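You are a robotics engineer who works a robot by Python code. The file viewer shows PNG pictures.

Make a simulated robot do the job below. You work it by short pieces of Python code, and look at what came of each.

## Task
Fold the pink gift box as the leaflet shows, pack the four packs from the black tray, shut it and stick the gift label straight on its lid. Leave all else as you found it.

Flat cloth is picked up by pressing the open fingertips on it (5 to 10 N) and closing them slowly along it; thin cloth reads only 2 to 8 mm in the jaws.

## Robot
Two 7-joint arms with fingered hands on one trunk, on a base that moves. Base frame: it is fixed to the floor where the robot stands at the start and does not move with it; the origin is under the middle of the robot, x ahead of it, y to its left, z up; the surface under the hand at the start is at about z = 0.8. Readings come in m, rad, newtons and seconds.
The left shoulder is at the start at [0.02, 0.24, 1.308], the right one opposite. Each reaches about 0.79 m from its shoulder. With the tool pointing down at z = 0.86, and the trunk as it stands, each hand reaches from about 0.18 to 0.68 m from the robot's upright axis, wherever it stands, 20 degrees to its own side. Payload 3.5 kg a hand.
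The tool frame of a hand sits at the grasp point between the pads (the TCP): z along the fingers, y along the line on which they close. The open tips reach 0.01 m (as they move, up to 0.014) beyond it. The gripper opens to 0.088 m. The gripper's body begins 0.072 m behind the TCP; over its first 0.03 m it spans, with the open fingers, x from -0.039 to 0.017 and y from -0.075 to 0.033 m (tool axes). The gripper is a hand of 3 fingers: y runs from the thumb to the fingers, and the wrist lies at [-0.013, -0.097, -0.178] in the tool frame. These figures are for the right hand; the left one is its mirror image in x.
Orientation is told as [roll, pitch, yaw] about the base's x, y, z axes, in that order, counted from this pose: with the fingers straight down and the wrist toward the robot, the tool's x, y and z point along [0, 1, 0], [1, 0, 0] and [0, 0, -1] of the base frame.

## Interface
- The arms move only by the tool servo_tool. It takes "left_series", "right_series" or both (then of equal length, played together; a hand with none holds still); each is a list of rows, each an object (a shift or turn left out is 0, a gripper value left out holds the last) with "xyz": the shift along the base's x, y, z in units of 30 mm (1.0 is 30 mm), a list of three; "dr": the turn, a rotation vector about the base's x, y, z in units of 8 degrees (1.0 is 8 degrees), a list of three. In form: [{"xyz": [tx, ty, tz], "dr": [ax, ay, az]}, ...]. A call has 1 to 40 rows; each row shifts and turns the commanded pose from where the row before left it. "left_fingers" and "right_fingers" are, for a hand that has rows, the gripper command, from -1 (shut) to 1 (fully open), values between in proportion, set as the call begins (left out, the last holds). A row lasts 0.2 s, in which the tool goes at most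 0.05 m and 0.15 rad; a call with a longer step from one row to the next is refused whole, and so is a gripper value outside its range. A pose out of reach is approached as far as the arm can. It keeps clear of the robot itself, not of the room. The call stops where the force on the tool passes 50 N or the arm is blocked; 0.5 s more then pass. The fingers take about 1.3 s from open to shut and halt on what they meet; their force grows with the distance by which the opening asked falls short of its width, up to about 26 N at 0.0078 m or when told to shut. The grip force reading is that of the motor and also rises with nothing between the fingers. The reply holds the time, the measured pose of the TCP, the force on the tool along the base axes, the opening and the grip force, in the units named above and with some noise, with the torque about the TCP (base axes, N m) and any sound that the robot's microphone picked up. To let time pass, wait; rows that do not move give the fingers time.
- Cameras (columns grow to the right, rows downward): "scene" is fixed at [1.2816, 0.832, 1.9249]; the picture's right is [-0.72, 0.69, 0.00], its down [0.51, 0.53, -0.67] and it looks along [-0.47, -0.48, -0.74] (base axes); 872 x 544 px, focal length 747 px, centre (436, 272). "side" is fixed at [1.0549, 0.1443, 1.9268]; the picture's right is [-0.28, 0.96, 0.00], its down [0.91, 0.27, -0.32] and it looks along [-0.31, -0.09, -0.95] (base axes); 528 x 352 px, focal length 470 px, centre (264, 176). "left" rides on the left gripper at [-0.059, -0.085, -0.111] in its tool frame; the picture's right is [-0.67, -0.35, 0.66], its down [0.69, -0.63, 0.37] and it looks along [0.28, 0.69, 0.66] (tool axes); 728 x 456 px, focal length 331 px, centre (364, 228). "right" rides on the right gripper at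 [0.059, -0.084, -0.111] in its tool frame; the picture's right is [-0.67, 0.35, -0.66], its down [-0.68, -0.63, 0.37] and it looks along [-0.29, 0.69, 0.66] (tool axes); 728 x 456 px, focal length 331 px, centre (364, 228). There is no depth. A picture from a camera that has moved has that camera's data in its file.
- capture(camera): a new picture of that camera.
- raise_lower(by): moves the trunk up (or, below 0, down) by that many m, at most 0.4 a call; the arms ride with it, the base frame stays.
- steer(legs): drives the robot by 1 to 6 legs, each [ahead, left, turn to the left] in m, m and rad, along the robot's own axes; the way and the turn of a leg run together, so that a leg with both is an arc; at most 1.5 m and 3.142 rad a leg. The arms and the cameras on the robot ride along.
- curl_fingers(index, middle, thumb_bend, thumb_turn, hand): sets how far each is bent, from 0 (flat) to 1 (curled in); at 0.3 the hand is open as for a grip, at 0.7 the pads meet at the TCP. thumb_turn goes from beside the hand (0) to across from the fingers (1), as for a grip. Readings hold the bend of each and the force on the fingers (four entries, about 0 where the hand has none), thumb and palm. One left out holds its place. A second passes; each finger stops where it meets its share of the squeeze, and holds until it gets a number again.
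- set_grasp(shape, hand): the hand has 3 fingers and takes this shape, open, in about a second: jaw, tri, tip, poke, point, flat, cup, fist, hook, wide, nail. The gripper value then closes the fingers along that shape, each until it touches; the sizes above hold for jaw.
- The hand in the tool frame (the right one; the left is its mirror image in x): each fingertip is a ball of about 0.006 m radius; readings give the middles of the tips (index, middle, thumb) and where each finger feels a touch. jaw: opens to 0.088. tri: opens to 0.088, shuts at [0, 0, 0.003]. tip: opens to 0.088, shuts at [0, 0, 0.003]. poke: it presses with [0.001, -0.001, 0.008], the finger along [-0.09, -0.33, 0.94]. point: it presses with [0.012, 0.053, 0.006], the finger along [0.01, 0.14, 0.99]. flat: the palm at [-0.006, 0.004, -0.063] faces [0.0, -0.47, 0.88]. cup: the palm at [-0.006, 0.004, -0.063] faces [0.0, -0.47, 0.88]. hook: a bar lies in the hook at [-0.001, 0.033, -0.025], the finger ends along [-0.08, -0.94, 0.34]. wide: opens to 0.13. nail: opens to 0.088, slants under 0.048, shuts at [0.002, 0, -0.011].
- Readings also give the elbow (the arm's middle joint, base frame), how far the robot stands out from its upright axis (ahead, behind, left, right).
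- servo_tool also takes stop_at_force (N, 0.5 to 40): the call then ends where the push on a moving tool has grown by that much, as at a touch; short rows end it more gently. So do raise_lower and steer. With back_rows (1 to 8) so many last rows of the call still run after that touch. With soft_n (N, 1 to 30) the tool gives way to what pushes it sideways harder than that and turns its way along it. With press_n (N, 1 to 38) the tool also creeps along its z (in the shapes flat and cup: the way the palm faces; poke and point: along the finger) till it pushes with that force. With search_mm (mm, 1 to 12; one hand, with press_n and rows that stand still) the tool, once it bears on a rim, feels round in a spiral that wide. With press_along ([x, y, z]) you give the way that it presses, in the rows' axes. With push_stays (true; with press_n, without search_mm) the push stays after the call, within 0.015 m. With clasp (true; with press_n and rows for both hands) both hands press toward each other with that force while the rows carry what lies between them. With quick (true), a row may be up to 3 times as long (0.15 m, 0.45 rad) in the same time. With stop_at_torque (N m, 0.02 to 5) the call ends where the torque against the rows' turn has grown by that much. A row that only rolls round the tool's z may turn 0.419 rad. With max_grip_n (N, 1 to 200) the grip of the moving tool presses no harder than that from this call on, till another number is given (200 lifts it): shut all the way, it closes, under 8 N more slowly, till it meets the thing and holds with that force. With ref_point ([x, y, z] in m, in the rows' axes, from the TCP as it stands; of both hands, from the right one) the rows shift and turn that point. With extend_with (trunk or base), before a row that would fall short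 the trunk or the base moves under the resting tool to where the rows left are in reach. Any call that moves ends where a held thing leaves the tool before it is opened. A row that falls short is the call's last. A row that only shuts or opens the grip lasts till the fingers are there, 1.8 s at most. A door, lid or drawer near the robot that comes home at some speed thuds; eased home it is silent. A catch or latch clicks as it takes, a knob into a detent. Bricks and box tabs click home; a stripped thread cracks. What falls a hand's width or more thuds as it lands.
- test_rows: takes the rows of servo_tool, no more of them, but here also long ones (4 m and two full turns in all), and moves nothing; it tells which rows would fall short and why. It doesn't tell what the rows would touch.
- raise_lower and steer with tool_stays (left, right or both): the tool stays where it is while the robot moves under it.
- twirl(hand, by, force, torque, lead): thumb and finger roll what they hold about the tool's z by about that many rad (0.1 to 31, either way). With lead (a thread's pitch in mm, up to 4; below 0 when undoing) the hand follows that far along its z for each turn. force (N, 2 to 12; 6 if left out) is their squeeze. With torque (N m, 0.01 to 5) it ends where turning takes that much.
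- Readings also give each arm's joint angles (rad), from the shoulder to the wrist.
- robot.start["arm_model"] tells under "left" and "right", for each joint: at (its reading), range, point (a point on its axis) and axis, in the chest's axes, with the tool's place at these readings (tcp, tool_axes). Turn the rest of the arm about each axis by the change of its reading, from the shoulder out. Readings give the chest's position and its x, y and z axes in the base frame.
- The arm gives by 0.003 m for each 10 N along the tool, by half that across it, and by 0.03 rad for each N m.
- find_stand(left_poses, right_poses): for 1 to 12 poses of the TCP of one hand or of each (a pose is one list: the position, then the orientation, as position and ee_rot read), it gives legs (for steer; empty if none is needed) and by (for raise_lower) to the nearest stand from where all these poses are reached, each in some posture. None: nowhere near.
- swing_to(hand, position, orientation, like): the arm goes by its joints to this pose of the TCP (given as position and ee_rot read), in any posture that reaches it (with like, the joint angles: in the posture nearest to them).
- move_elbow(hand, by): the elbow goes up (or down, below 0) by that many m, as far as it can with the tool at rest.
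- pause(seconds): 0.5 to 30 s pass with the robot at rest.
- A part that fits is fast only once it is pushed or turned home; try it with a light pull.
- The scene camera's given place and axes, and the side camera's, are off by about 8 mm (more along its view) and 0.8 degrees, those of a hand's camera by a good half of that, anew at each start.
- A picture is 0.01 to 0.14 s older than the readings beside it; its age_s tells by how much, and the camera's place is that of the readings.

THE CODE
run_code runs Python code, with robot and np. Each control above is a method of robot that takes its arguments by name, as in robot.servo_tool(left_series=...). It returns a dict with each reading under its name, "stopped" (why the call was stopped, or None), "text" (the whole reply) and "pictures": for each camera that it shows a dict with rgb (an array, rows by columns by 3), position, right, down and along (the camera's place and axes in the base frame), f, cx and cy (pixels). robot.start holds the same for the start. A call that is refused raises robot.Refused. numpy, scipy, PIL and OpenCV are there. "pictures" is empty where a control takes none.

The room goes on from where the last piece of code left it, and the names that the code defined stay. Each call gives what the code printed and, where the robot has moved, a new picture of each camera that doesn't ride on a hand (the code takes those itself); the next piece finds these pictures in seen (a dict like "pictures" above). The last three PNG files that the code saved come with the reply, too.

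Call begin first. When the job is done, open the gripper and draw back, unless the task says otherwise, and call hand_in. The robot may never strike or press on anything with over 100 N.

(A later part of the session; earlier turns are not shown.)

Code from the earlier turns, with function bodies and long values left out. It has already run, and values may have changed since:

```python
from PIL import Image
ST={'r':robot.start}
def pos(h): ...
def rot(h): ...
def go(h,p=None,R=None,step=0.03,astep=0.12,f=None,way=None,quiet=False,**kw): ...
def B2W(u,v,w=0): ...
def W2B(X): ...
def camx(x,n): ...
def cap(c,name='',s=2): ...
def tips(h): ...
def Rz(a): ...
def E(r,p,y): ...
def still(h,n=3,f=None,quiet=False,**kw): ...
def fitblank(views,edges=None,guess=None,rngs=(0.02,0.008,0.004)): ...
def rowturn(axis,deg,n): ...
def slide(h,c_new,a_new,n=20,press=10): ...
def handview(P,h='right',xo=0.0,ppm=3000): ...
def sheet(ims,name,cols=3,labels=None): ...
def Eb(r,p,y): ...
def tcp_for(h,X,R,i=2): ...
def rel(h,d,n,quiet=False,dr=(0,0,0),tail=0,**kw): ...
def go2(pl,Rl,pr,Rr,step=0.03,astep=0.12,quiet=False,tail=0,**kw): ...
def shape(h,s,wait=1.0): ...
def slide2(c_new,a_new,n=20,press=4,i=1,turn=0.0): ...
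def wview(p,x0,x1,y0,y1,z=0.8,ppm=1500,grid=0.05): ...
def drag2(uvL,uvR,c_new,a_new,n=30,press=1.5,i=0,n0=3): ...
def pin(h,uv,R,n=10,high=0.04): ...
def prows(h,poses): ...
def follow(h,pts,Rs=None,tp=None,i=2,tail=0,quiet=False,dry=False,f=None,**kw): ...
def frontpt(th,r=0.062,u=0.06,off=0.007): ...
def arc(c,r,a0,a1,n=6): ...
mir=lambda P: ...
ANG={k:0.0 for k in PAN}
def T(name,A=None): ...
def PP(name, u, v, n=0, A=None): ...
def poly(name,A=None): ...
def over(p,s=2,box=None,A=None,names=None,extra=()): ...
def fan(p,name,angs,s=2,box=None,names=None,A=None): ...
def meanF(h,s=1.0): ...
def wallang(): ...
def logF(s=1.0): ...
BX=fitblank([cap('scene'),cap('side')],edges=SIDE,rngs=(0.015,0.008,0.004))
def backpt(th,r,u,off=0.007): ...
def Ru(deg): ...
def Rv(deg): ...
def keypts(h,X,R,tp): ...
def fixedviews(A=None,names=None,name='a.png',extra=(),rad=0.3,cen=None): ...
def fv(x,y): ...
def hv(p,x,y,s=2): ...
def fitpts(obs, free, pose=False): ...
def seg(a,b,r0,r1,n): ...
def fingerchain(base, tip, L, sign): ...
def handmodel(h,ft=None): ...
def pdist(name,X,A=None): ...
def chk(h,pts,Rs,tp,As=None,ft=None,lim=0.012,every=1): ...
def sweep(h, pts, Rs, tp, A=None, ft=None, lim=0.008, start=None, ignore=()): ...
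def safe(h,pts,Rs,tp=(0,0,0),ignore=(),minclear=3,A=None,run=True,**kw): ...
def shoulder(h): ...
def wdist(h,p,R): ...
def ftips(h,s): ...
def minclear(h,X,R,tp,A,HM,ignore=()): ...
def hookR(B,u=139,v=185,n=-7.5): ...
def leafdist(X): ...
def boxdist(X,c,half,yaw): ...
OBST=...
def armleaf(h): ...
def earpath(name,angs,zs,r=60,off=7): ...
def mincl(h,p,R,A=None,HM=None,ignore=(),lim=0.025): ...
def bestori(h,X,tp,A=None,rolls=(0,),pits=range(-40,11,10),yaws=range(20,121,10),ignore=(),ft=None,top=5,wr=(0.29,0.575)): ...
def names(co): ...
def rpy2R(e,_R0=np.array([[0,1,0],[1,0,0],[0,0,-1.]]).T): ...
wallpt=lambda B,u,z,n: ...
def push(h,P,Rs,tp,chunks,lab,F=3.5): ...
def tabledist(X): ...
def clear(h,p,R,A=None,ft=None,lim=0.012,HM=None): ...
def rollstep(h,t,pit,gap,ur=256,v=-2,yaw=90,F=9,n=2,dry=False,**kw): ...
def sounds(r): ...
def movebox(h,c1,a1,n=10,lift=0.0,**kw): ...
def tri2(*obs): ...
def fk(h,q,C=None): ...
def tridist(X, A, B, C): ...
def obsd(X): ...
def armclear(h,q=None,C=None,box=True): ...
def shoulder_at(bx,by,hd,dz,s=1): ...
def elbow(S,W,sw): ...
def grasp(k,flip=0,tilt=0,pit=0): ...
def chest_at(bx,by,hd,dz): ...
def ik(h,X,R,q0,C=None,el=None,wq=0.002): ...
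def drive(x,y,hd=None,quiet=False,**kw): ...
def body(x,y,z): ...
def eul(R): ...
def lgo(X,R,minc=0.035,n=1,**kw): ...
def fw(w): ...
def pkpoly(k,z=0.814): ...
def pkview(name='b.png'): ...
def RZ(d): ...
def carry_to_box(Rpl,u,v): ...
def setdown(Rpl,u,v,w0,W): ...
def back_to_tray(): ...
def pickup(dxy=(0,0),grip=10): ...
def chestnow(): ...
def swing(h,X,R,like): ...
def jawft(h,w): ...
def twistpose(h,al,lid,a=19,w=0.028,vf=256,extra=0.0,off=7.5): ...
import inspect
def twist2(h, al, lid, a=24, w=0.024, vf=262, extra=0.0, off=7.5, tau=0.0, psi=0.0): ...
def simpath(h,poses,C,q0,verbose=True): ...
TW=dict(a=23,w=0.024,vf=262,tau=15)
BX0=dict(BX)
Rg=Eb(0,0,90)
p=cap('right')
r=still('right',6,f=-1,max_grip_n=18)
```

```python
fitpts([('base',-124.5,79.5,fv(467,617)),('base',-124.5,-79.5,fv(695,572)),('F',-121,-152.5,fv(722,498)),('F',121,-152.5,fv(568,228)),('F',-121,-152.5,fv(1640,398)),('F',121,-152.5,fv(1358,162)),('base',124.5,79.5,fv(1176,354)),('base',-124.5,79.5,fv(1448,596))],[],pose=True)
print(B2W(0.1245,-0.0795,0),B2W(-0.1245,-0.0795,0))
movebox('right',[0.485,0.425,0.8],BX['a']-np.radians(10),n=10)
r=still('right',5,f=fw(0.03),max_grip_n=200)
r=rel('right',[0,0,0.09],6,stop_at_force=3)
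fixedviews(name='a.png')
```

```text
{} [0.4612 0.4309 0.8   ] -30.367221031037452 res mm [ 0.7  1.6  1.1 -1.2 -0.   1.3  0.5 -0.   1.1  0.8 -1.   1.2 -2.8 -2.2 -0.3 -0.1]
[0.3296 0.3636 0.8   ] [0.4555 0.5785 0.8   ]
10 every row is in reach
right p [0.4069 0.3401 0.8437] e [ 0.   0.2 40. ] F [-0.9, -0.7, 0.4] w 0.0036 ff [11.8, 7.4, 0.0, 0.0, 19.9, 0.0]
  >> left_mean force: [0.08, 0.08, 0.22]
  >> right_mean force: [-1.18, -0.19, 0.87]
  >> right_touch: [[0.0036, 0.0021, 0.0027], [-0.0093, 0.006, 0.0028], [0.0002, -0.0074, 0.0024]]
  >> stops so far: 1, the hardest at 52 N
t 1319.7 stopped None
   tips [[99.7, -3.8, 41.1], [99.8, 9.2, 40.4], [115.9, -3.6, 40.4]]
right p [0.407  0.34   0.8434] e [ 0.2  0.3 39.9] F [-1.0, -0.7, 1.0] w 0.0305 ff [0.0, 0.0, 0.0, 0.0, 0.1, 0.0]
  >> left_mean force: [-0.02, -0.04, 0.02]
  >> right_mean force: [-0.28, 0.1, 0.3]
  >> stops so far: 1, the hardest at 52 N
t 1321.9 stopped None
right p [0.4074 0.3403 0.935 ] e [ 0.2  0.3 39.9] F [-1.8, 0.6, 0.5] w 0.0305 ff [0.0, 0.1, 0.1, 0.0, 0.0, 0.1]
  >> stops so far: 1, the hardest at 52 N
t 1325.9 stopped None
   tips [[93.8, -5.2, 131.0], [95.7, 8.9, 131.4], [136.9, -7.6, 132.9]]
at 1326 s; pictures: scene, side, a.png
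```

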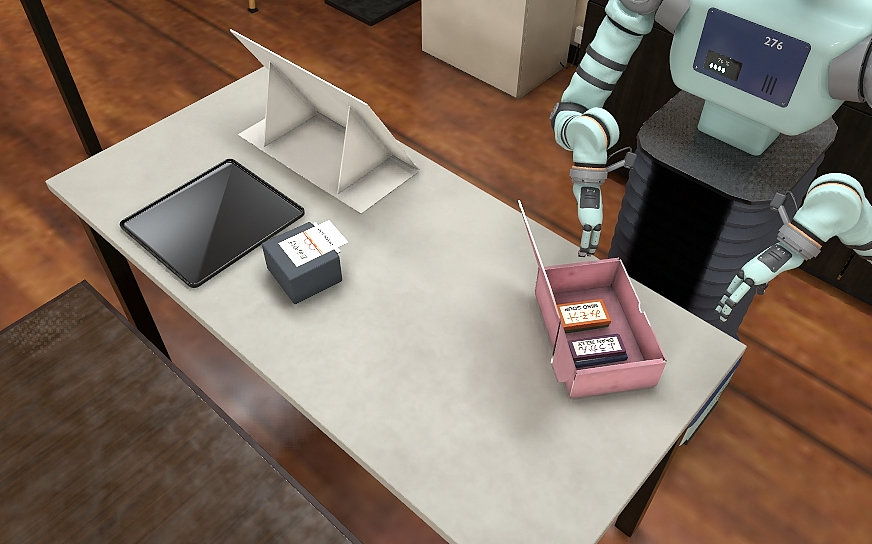

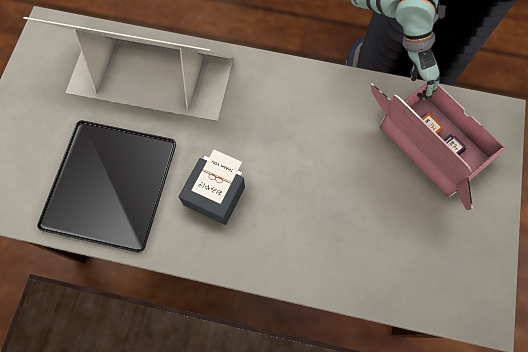

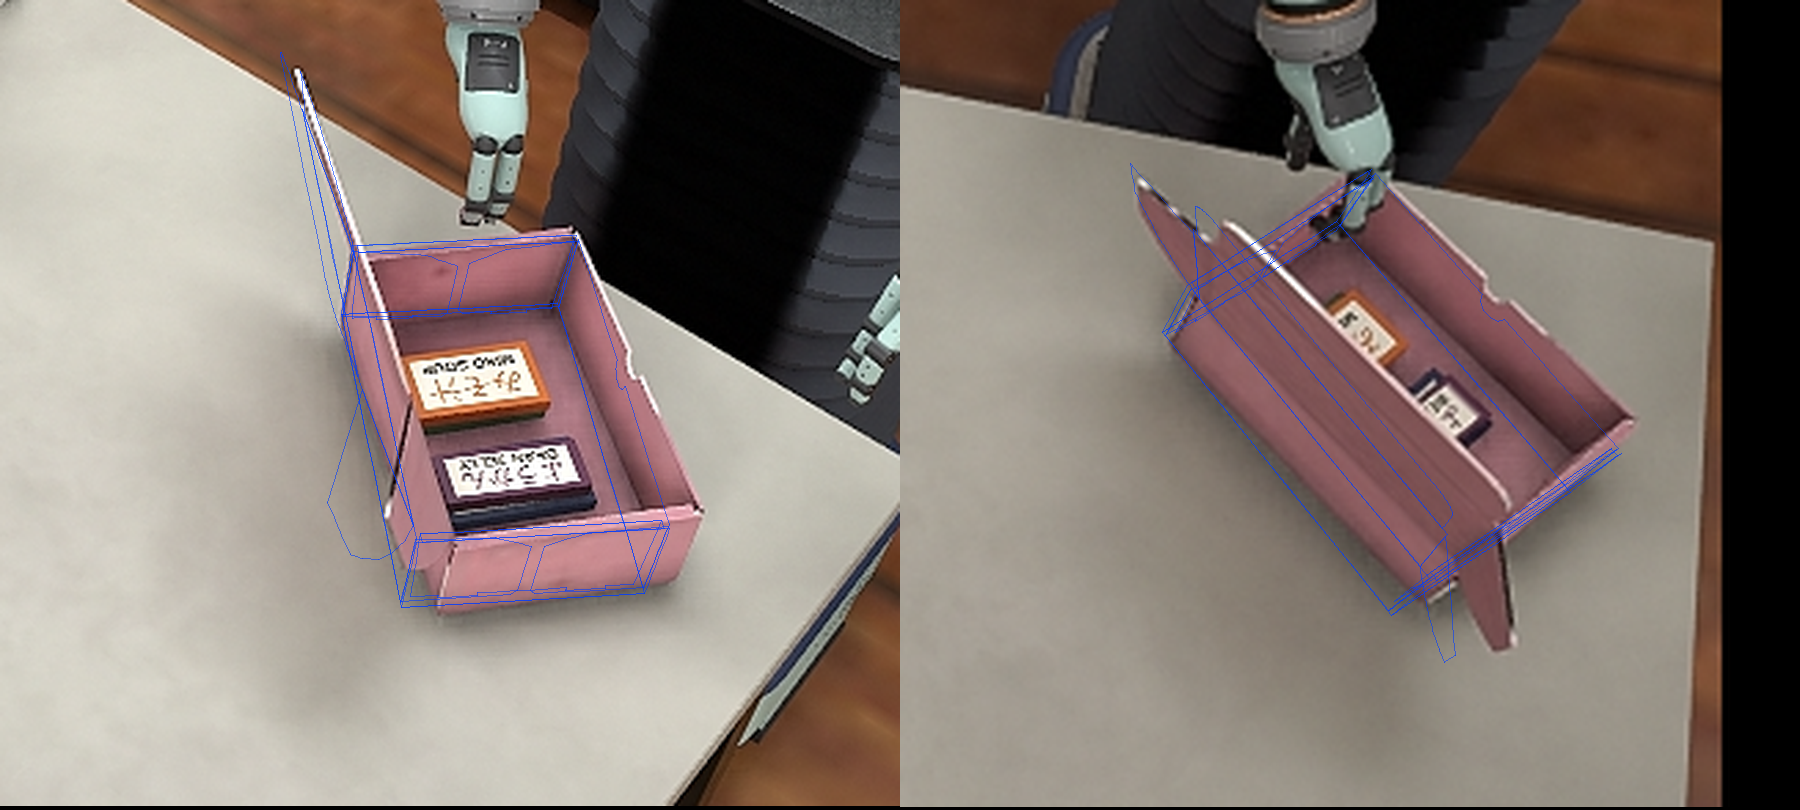

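```python
fitpts([('base',-124.5,79.5,fv(438,612)),('base',-124.5,-79.5,fv(677,581)),('F',-121,-152.5,fv(700,510)),('F',121,-152.5,fv(573,230)),('F',-121,-152.5,fv(1633,417)),('base',124.5,79.5,fv(1172,344)),('base',-124.5,79.5,fv(1428,602)),('fR',176.5,279,fv(1139,179)),('fL',-176.5,279,fv(1514,644)),('fL',-176.5,279,fv(387,517))],['lid','fL','fR'],pose=True)
p=cap('left');Image.fromarray(p['rgb']).resize((1456,912),Image.BICUBIC).save('b.png')
p=cap('right');Image.fromarray(p['rgb']).resize((1456,912),Image.BICUBIC).save('c.png')
p=cap('scene');Image.fromarray(p['rgb']).crop((520,240,690,410)).resize((1020,1020),Image.BICUBIC).save('a.png')
```

```text
{'lid': -17.8, 'fL': -32.9, 'fR': 1.3} [0.476  0.4316 0.8   ] -34.46134312436128 res mm [ 2.1  1.3 -0.4 -1.3  1.  -0.3  0.3  0.5  1.1  1.3 -2.8 -1.7 -1.2  1.4  0.1  0.1  0.3  0.  -0.3 -0.1]
at 1326 s; pictures: b.png, c.png, a.png
```

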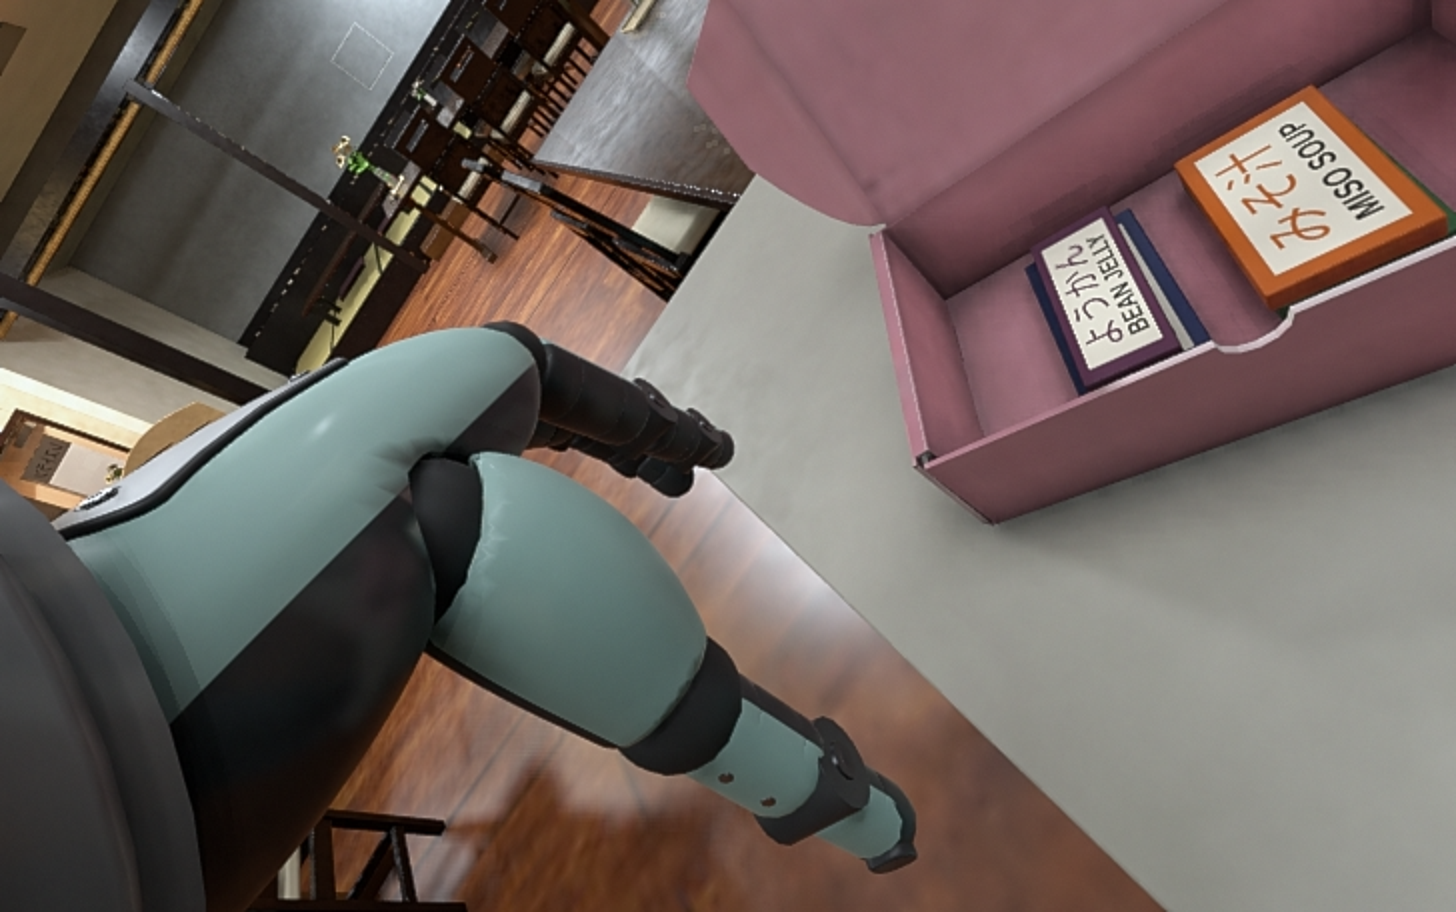

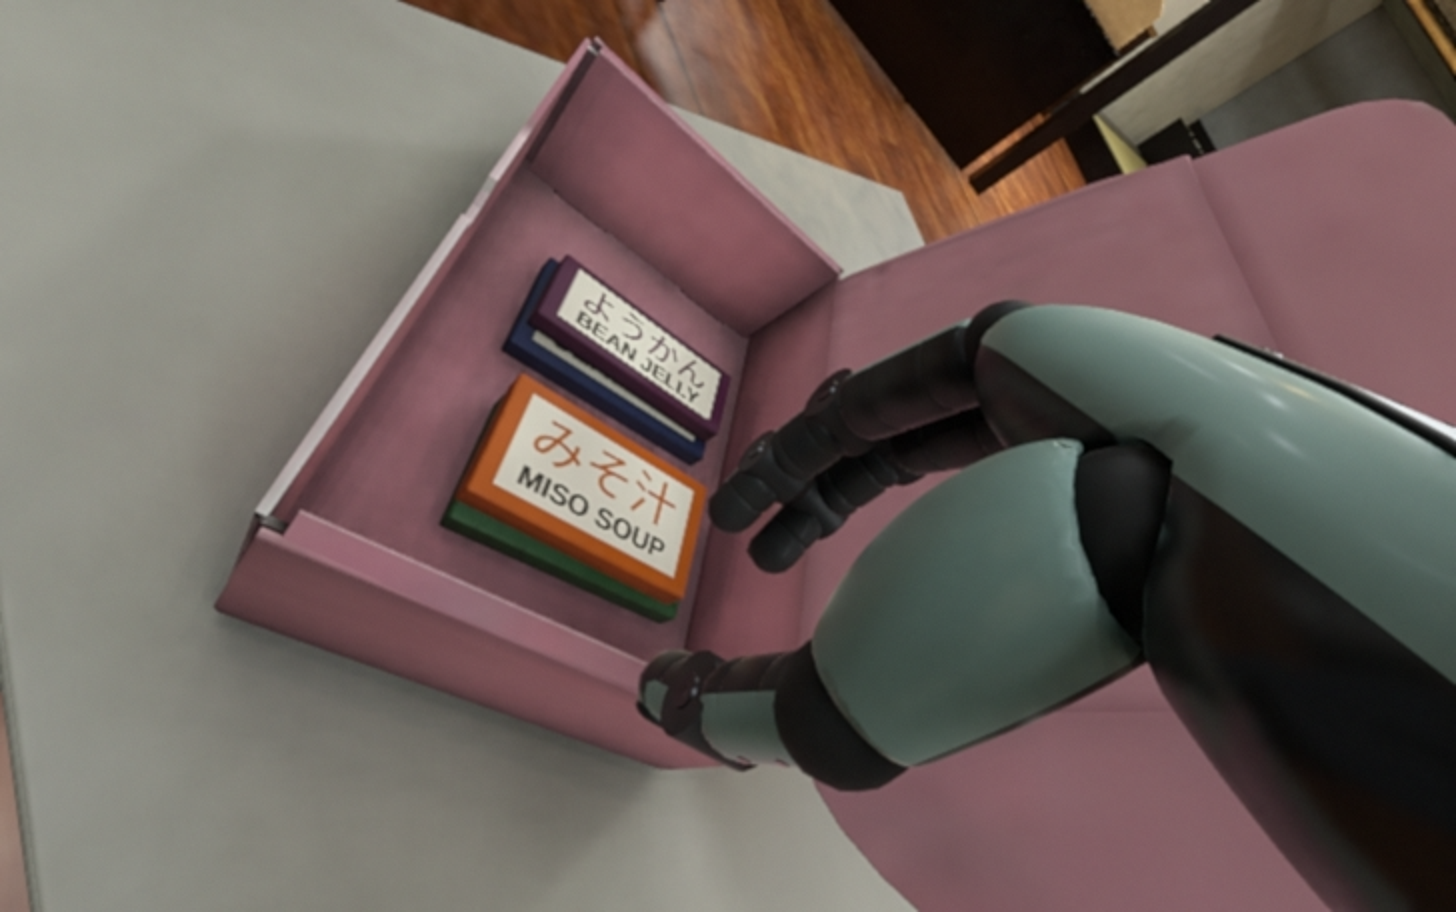

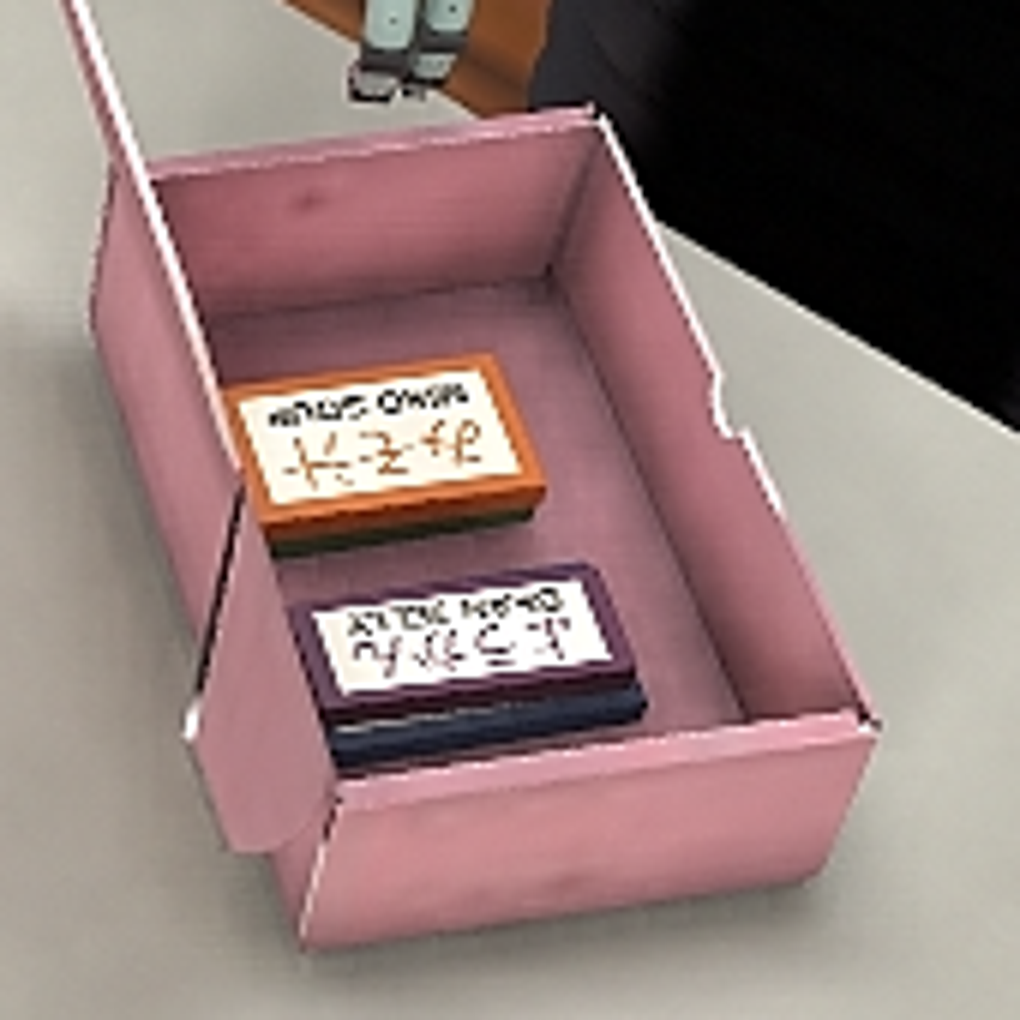

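```python
posesR=[twist2('right',al,-22,**TW)[:2] for al in (0,30,60,90,112)]
for st in [(0.04,0.42,8,-0.07),(0.05,0.44,10,-0.07),(0.05,0.46,15,-0.07)]:
    C=chest_at(st[0],st[1],np.radians(st[2]),st[3]);print(st)
    simpath('right',posesR,C,[0.3,0.7,0,1.5,1.8,-1.8,0.2])
    print('   left pin');simpath('left',[(B2W(-0.091,0,0.01),Eb(0,-2,0))],C,[0.3,0.65,-0.17,1.8,1.19,-1.91,1.03])
print(clear('left',B2W(-0.091,0,0.012),Eb(0,-2,0),lim=0.02))
```

```text
(0.04, 0.42, 8, -0.07)
     [ 0.44  0.63  0.03  1.46  2.57 -2.16 -0.28] 0.0 [0.27 0.04 1.02] (0.078, 'box')
     [ 0.24  0.52  0.17  1.89  2.04 -1.87  0.12] 0.0 [0.21 0.05 0.98] (0.062, 'box')
     [ 0.2   0.4   0.11  2.2   1.51 -1.89  0.71] 0.0 [0.19 0.08 0.96] (0.065, 'box')
     [ 0.31  0.2  -0.05  2.29  1.12 -2.32  1.35] 0.0001 [0.22 0.15 0.95] (0.066, 'box')
     [ 0.41 -0.06 -0.1   2.18  0.8  -2.64  1.62] 0.0 [0.23 0.23 0.96] (0.062, 'box')
   left pin
     [ 0.56  0.24 -0.63  1.42  0.81 -1.15  0.3 ] 0.0001 [0.2  0.72 0.98] (0.016, 'box')
(0.05, 0.44, 10, -0.07)
     [ 0.34  0.7   0.08  1.51  2.63 -2.16 -0.29] 0.0 [0.27 0.04 1.02] (0.078, 'box')
     [ 0.15  0.57  0.25  1.93  2.1  -1.87  0.1 ] 0.0 [0.21 0.06 0.99] (0.062, 'box')
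     [ 0.11  0.45  0.2   2.25  1.57 -1.87  0.69] 0.0 [0.19 0.08 0.97] (0.065, 'box')
     [ 0.23  0.3  -0.    2.37  1.2  -2.31  1.39] 0.0001 [0.22 0.14 0.96] (0.066, 'box')
     [ 0.35 -0.03 -0.04  2.28  0.89 -2.72  1.65] 0.0 [0.23 0.25 0.95] (0.062, 'box')
   left pin
     [ 0.58  0.19 -0.68  1.41  0.77 -1.15  0.34] 0.0001 [0.21 0.73 0.98] (0.016, 'box')
(0.05, 0.46, 15, -0.07)
     [ 0.2   0.77  0.2   1.55  2.7  -2.17 -0.31] 0.0 [0.26 0.05 1.03] (0.078, 'box')
     [ 0.02  0.61  0.39  1.96  2.18 -1.87  0.07] 0.0 [0.2  0.06 0.99] (0.062, 'box')
     [-0.02  0.5   0.36  2.29  1.65 -1.84  0.65] 0.0 [0.18 0.09 0.97] (0.065, 'box')
     [ 0.11  0.42  0.13  2.44  1.28 -2.25  1.4 ] 0.0001 [0.22 0.13 0.96] (0.066, 'box')
     [ 0.29  0.5  -0.13  2.37  1.47 -2.81  2.25] 0.0003 [0.27 0.13 0.98] (0.062, 'box')
   left pin
     [ 0.66  0.07 -0.74  1.27  0.75 -1.11  0.3 ] 0.0001 [0.21 0.73 0.99] (0.016, 'box')
['index-base:4', 'middle-base:1', 'thumb-base:2', 'ring-F:17', 'thumbbase-eFL:19', 'middle-eBL:12', 'palm-eBL:20', 'middle-SL:16', 'palm-SL:16', 'middle-spL:11', 'thumbbase-spL:17', 'palm-spL:11', 'middle-IL:10', 'thumbbase-IL:17', 'thumb-IL:20', 'palm-IL:11', 'index-table:5', 'middle-table:3', 'thumb-table:4', 'index-packs:11', 'thumb-packs:17']
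at 1326 s; pictures: none, as the robot has not moved
```

```python
safe('right',[[0.38,0.28,1.0],[0.37,0.18,1.03]],[rot('right'),E(0,0,50)],quiet=True)
drive(0.04,0.42,np.radians(8))
print(pos('left'),pos('right'))
Rp=Eb(0,-2,0)
safe('left',[B2W(-0.091,-0.01,0.16),B2W(-0.091,0,0.10)],[Rp,Rp])
p=cap('left');over(p).save('b.png')
```

```text
6 every row is in reach
base [0.0387, 0.4222, 0.144] stopped None stands out [0.485, 0.259, 0.487, 0.479] []
[0.423  0.7001 1.0004] [0.4328 0.2518 1.0289]
7 every row is in reach
left p [0.5248 0.5084 0.9016] e [  0.1  -2.  -34.3] F [0.2, 0.5, -0.4] w 0.0826 ff [0.0, 0.0, 0.0, 0.0, 0.0, 0.0]
  >> stops so far: 1, the hardest at 52 N
t 1332.0 stopped None
   tips [[-86.3, 43.1, 100.9], [-101.1, 47.6, 98.4], [-90.7, -53.3, 99.1]]
at 1332 s; pictures: scene, side, b.png
```

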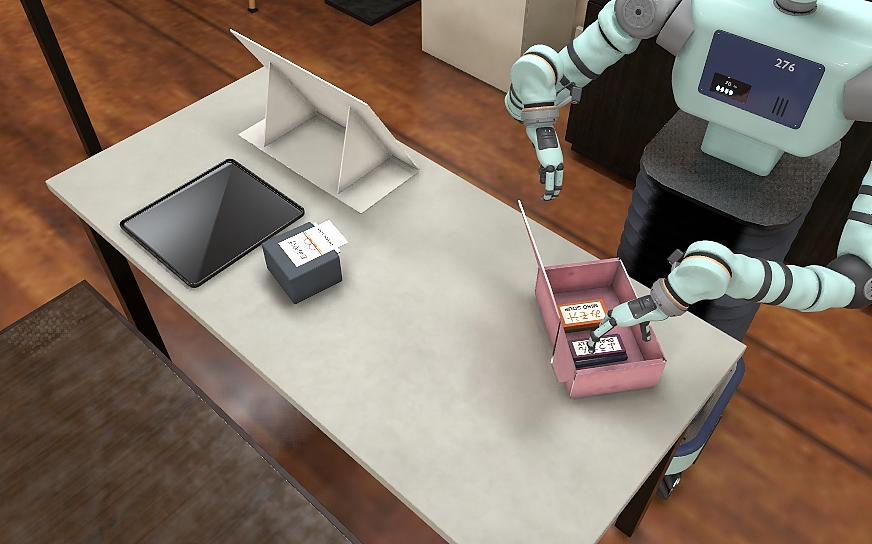

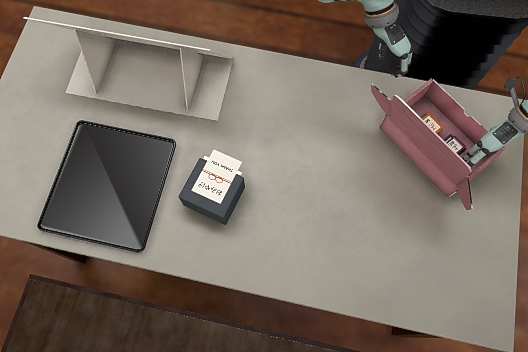

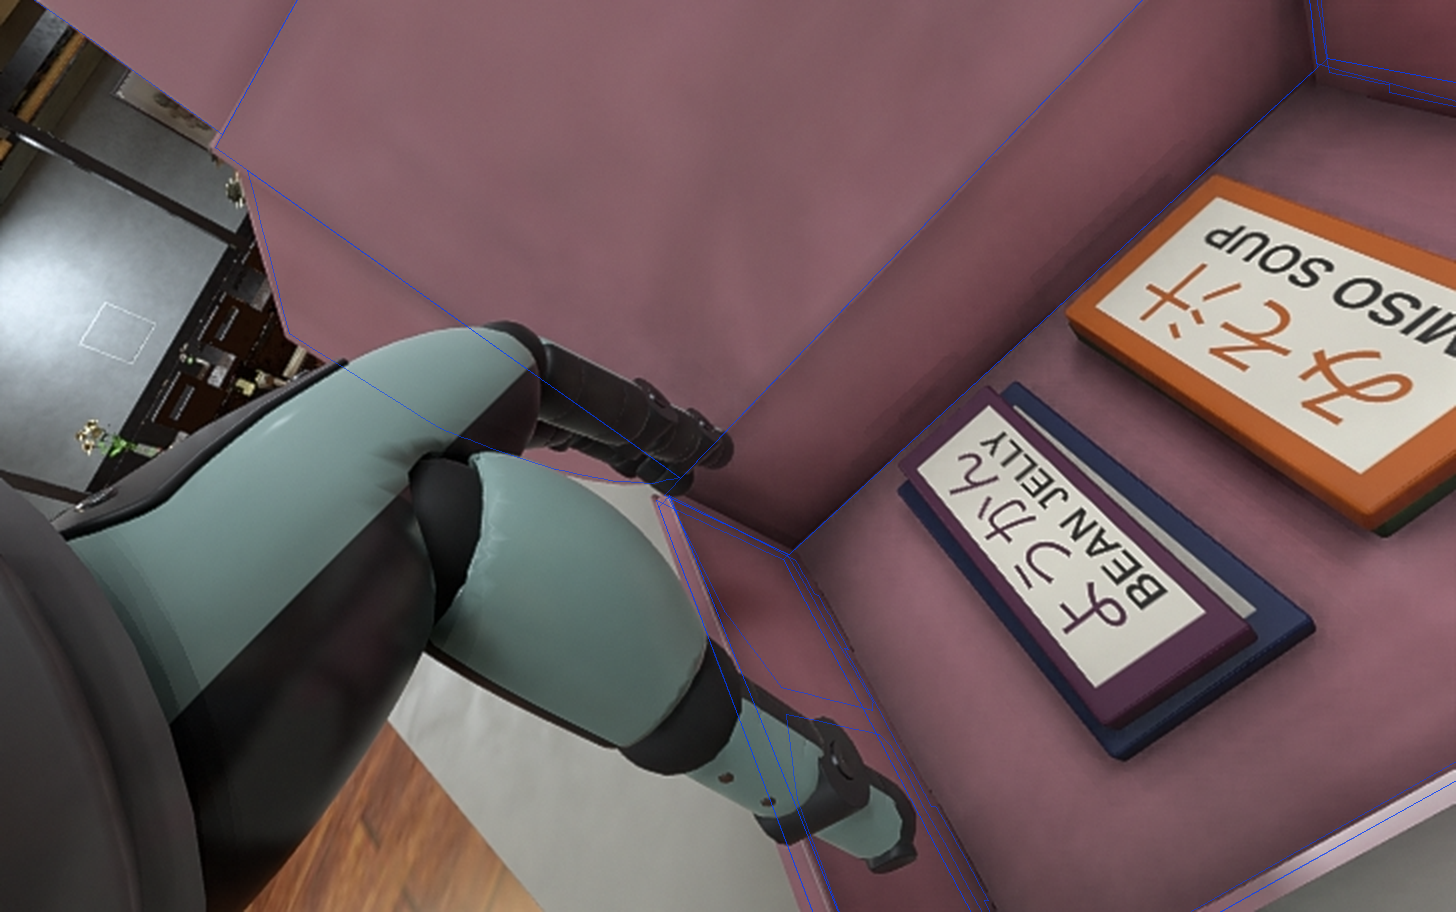

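```python
r=safe('left',[B2W(-0.091,0,0.022)],[Rp],stop_at_force=3,quiet=True);print(r['stopped'])
r=go('left',pos('left')-[0,0,0.03],step=0.003,stop_at_force=2,quiet=True);print(r['stopped'],np.round(W2B(tips('left'))*1000,1).tolist())
r=still('left',4,press_n=16,push_stays=True,press_along=[0,0,-1])
r=still('right',4,f=fw(0.044))
p,R,A,ft,g,loc=twist2('right',ANG['fR'],ANG['lid'],**TW);e2=T('lid')[:3,1]
r=safe('right',[p+e2*0.07+[-0.06,-0.05,0.01],p+e2*0.045],[R,R])
print(r['right_joint angles'],armclear('right'),r['left_wrist_force'])
P=cap('right');over(P).save('b.png');fixedviews(name='a.png')
```

```text
2 every row is in reach
None
stopped in row 6 (left hand): the force on the tool changed by as much as was asked; the commanded pose now lies on the row's line, as far along as the tool got [[-86.1, 49.5, 10.3], [-99.9, 53.7, 9.5], [-91.1, -47.6, 8.8]]
left p [0.5295 0.5039 0.8103] e [  0.2  -1.8 -34.7] F [-1.3, 1.8, 18.7] w 0.0791 ff [0.0, 5.7, 0.0, 0.0, 12.6, 0.0]
  >> left_mean force: [-0.29, 0.92, 14.47]
  >> left_still pressing with: 16
  >> left_touch: [-, [0.0079, 0.0527, 0.0083], [-0.0035, -0.0559, 0.0065]]
  >> right_mean force: [-0.12, 0.21, 0.11]
  >> stops so far: 1, the hardest at 52 N
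t 1338.7 stopped None
right p [0.4323 0.2509 1.0285] e [-0.2 -0.2 54.6] F [0.6, -0.4, 0.3] w 0.0428 ff [0.0, 0.1, 0.0, 0.0, 0.1, 0.1]
  >> left_mean force: [-1.88, 1.86, 16.17]
  >> left_still pressing with: 16
  >> left_touch: [-, [0.0074, 0.0529, 0.0092], [-0.0029, -0.0549, 0.0056]]
  >> right_mean force: [0.11, -0.08, 0.01]
  >> stops so far: 1, the hardest at 52 N
t 1341.0 stopped None
8 every row is in reach
right p [0.489  0.2368 1.0242] e [ 15.1 -25.1  88.3] F [0.1, 0.1, -0.4] w 0.0429 ff [0.1, 0.0, 0.0, 0.2, 0.1, 0.0]
  >> left_still pressing with: 16
  >> left_touch: [-, [0.0071, 0.0518, 0.0099], [-0.0029, -0.0549, 0.0066]]
  >> stops so far: 1, the hardest at 52 N
t 1344.0 stopped None
   tips [[134.9, 102.0, 234.8], [125.3, 113.3, 231.7], [175.3, 135.0, 209.7]]
[0.494, 0.576, 0.171, 1.543, 2.588, -2.346, -0.021] (0.092, 'box') [-1.8, 2.2, 14.7]
at 1346 s; pictures: scene, side, b.png, a.png
```

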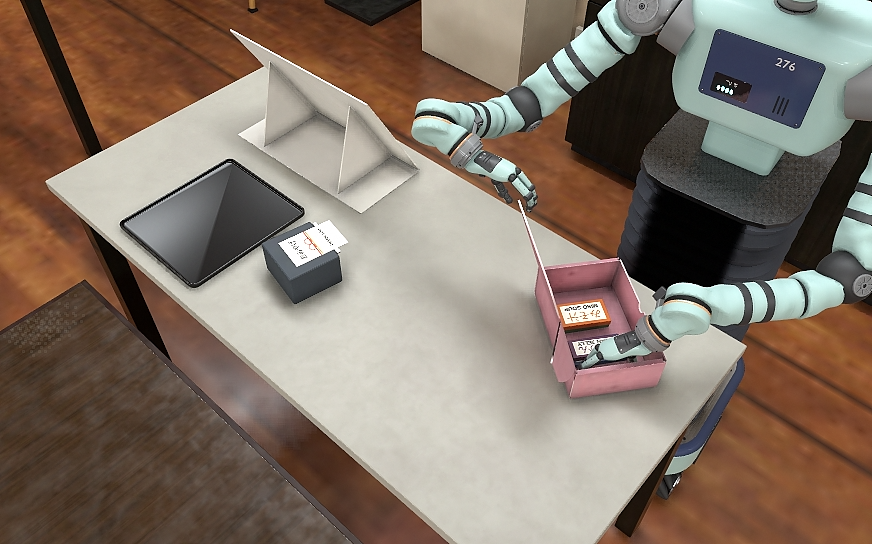

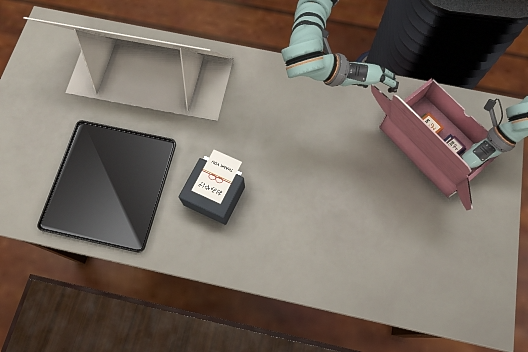

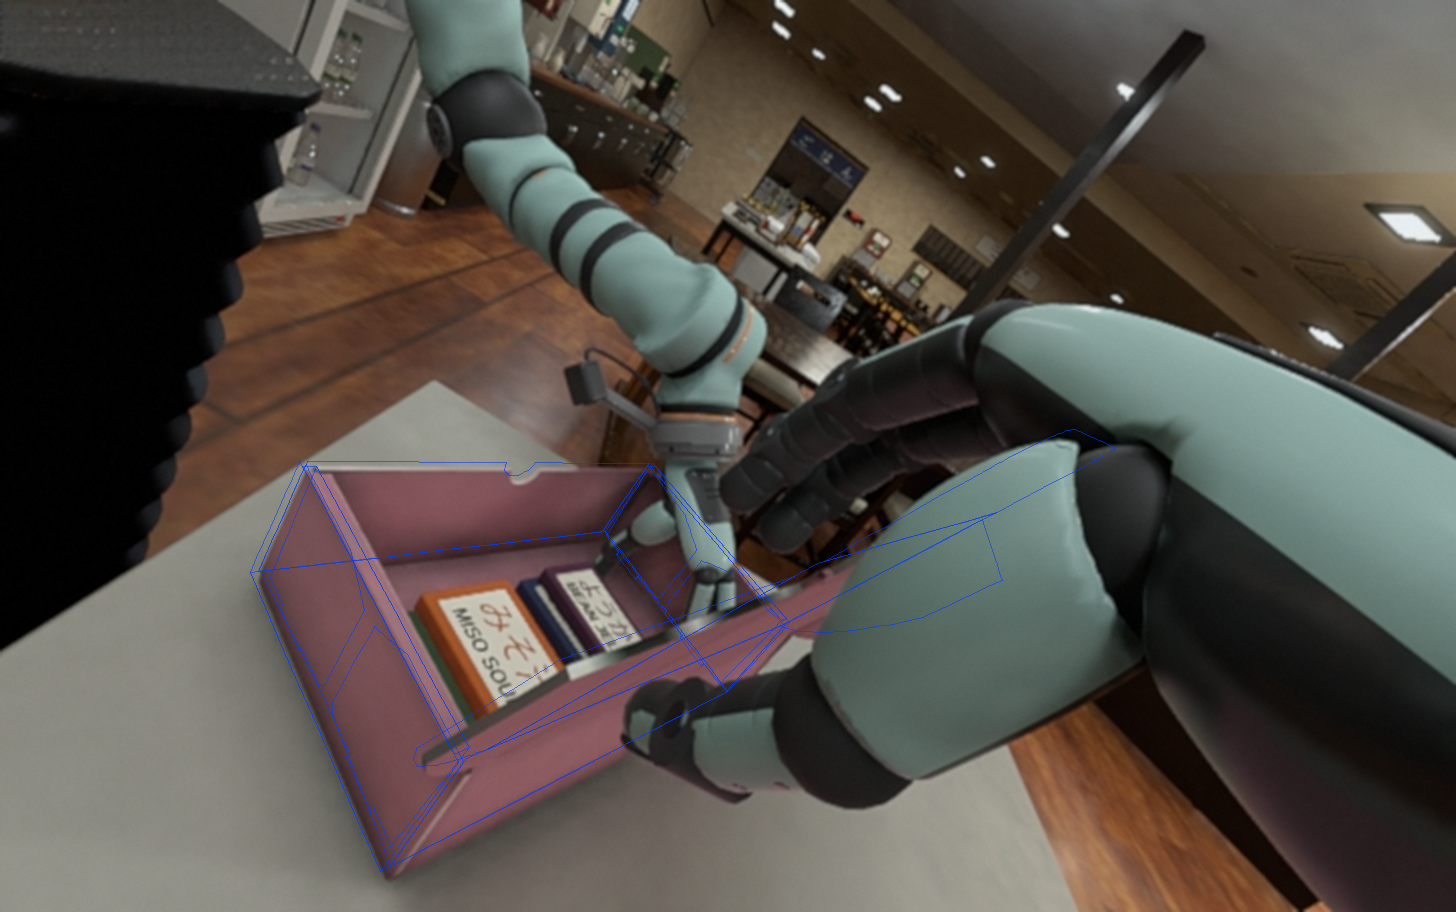

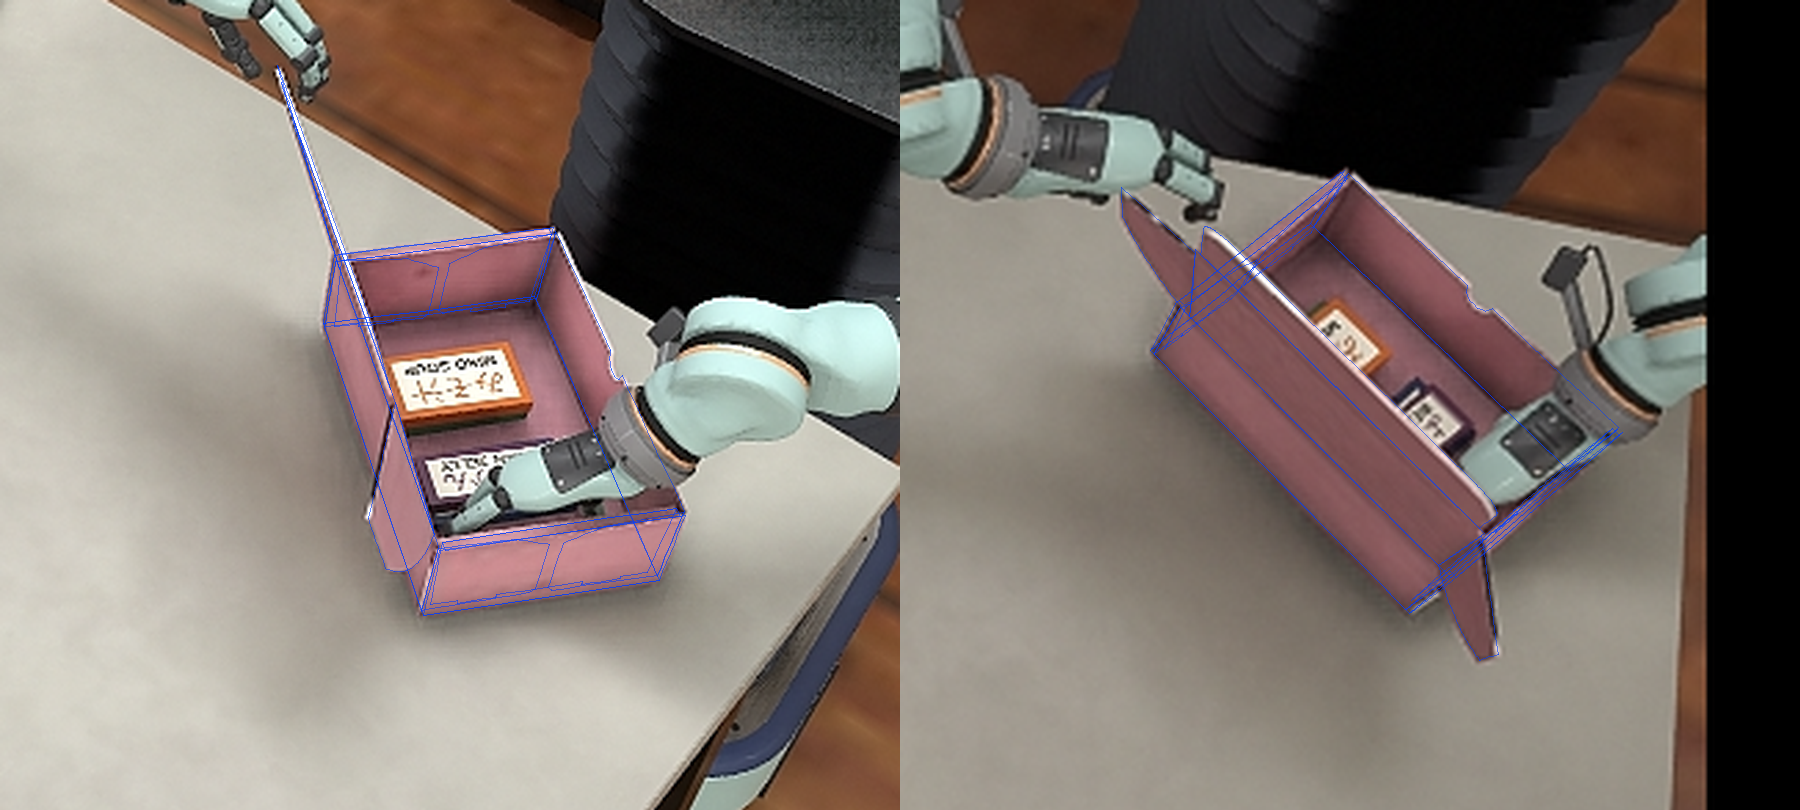

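```python
r=follow('right',[p+e2*0.02,p],[R,R],tp=(0,0,0),stop_at_force=2,quiet=True);print(r['stopped'],r['right_wrist_force'])
assert not r['stopped']
r=still('right',4,f=fw(0.024),quiet=True);print(r['right_finger forces'],r['right_fingertips'])
def dotwist(h,als,lid,tw,F=4,chunk=3):
    for i in range(0,len(als),chunk):
        PS=[twist2(h,al,lid,**tw)[:2] for al in als[i:i+chunk]]
        r=follow(h,[q[0] for q in PS],[q[1] for q in PS],tp=(0,0,0),stop_at_force=F,quiet=True)
        al=als[i:i+chunk][-1];nm='fR' if h=='right' else 'fL';M=T(nm,{nm:al,'lid':lid})
        loc=(np.linalg.inv(M)@np.c_[tips(h),np.ones(3)].T).T[:,:3]*1000;loc[:,0]=abs(loc[:,0])-112
        print(al,np.round(loc).tolist(),r[h+'_wrist_force'],r[h+'_ft_torque'],r[h+'_finger forces'],r['stopped'],'out of reach' in r['text'],sounds(r))
        if r['stopped'] or 'out of reach' in r['text']: return False
    return True
dotwist('right',list(range(0,46,5)),-22,TW,chunk=2)
ANG['fR']=45;ANG['lid']=-22
P=cap('right');over(P).save('b.png');fixedviews(name='a.png')
```

```text
None [0.8, -0.2, -1.5]
[0.0, 0.0, 0.1, 0.0, 0.0, 0.0] [[0.005, 0.0181, 0.0041], [-0.0093, 0.0182, 0.0027], [-0.0002, -0.0207, 0.0024]]
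5 [[32.0, 259.0, 18.0], [23.0, 260.0, 7.0], [56.0, 251.0, -10.0]] [0.2, 0.0, -0.5] [-0.02, 0.01, 0.02] [0.1, 0.4, 0.0, 0.1, 0.6, 0.0] None False []
15 [[32.0, 263.0, 18.0], [23.0, 265.0, 6.0], [57.0, 255.0, -11.0]] [-0.2, -1.0, -1.1] [0.04, 0.01, 0.03] [0.0, 1.5, 0.1, 0.0, 1.7, 0.0] None False []
25 [[32.0, 262.0, 19.0], [23.0, 262.0, 7.0], [57.0, 254.0, -9.0]] [-0.1, -1.7, 1.2] [-0.02, -0.07, 0.1] [0.0, 2.9, 0.0, 0.1, 3.1, 0.0] None False []
35 [[32.0, 261.0, 21.0], [23.0, 262.0, 9.0], [57.0, 253.0, -7.0]] [-1.2, -1.7, 1.5] [-0.01, -0.03, 0.07] [0.0, 2.5, 0.1, 0.1, 3.6, 0.0] None False []
45 [[32.0, 261.0, 19.0], [23.0, 261.0, 7.0], [56.0, 252.0, -7.0]] [-0.5, -2.2, 1.5] [0.01, -0.04, 0.06] [0.0, 2.4, 0.0, 0.0, 3.3, 0.1] None False []
at 1359 s; pictures: scene, side, b.png, a.png
```

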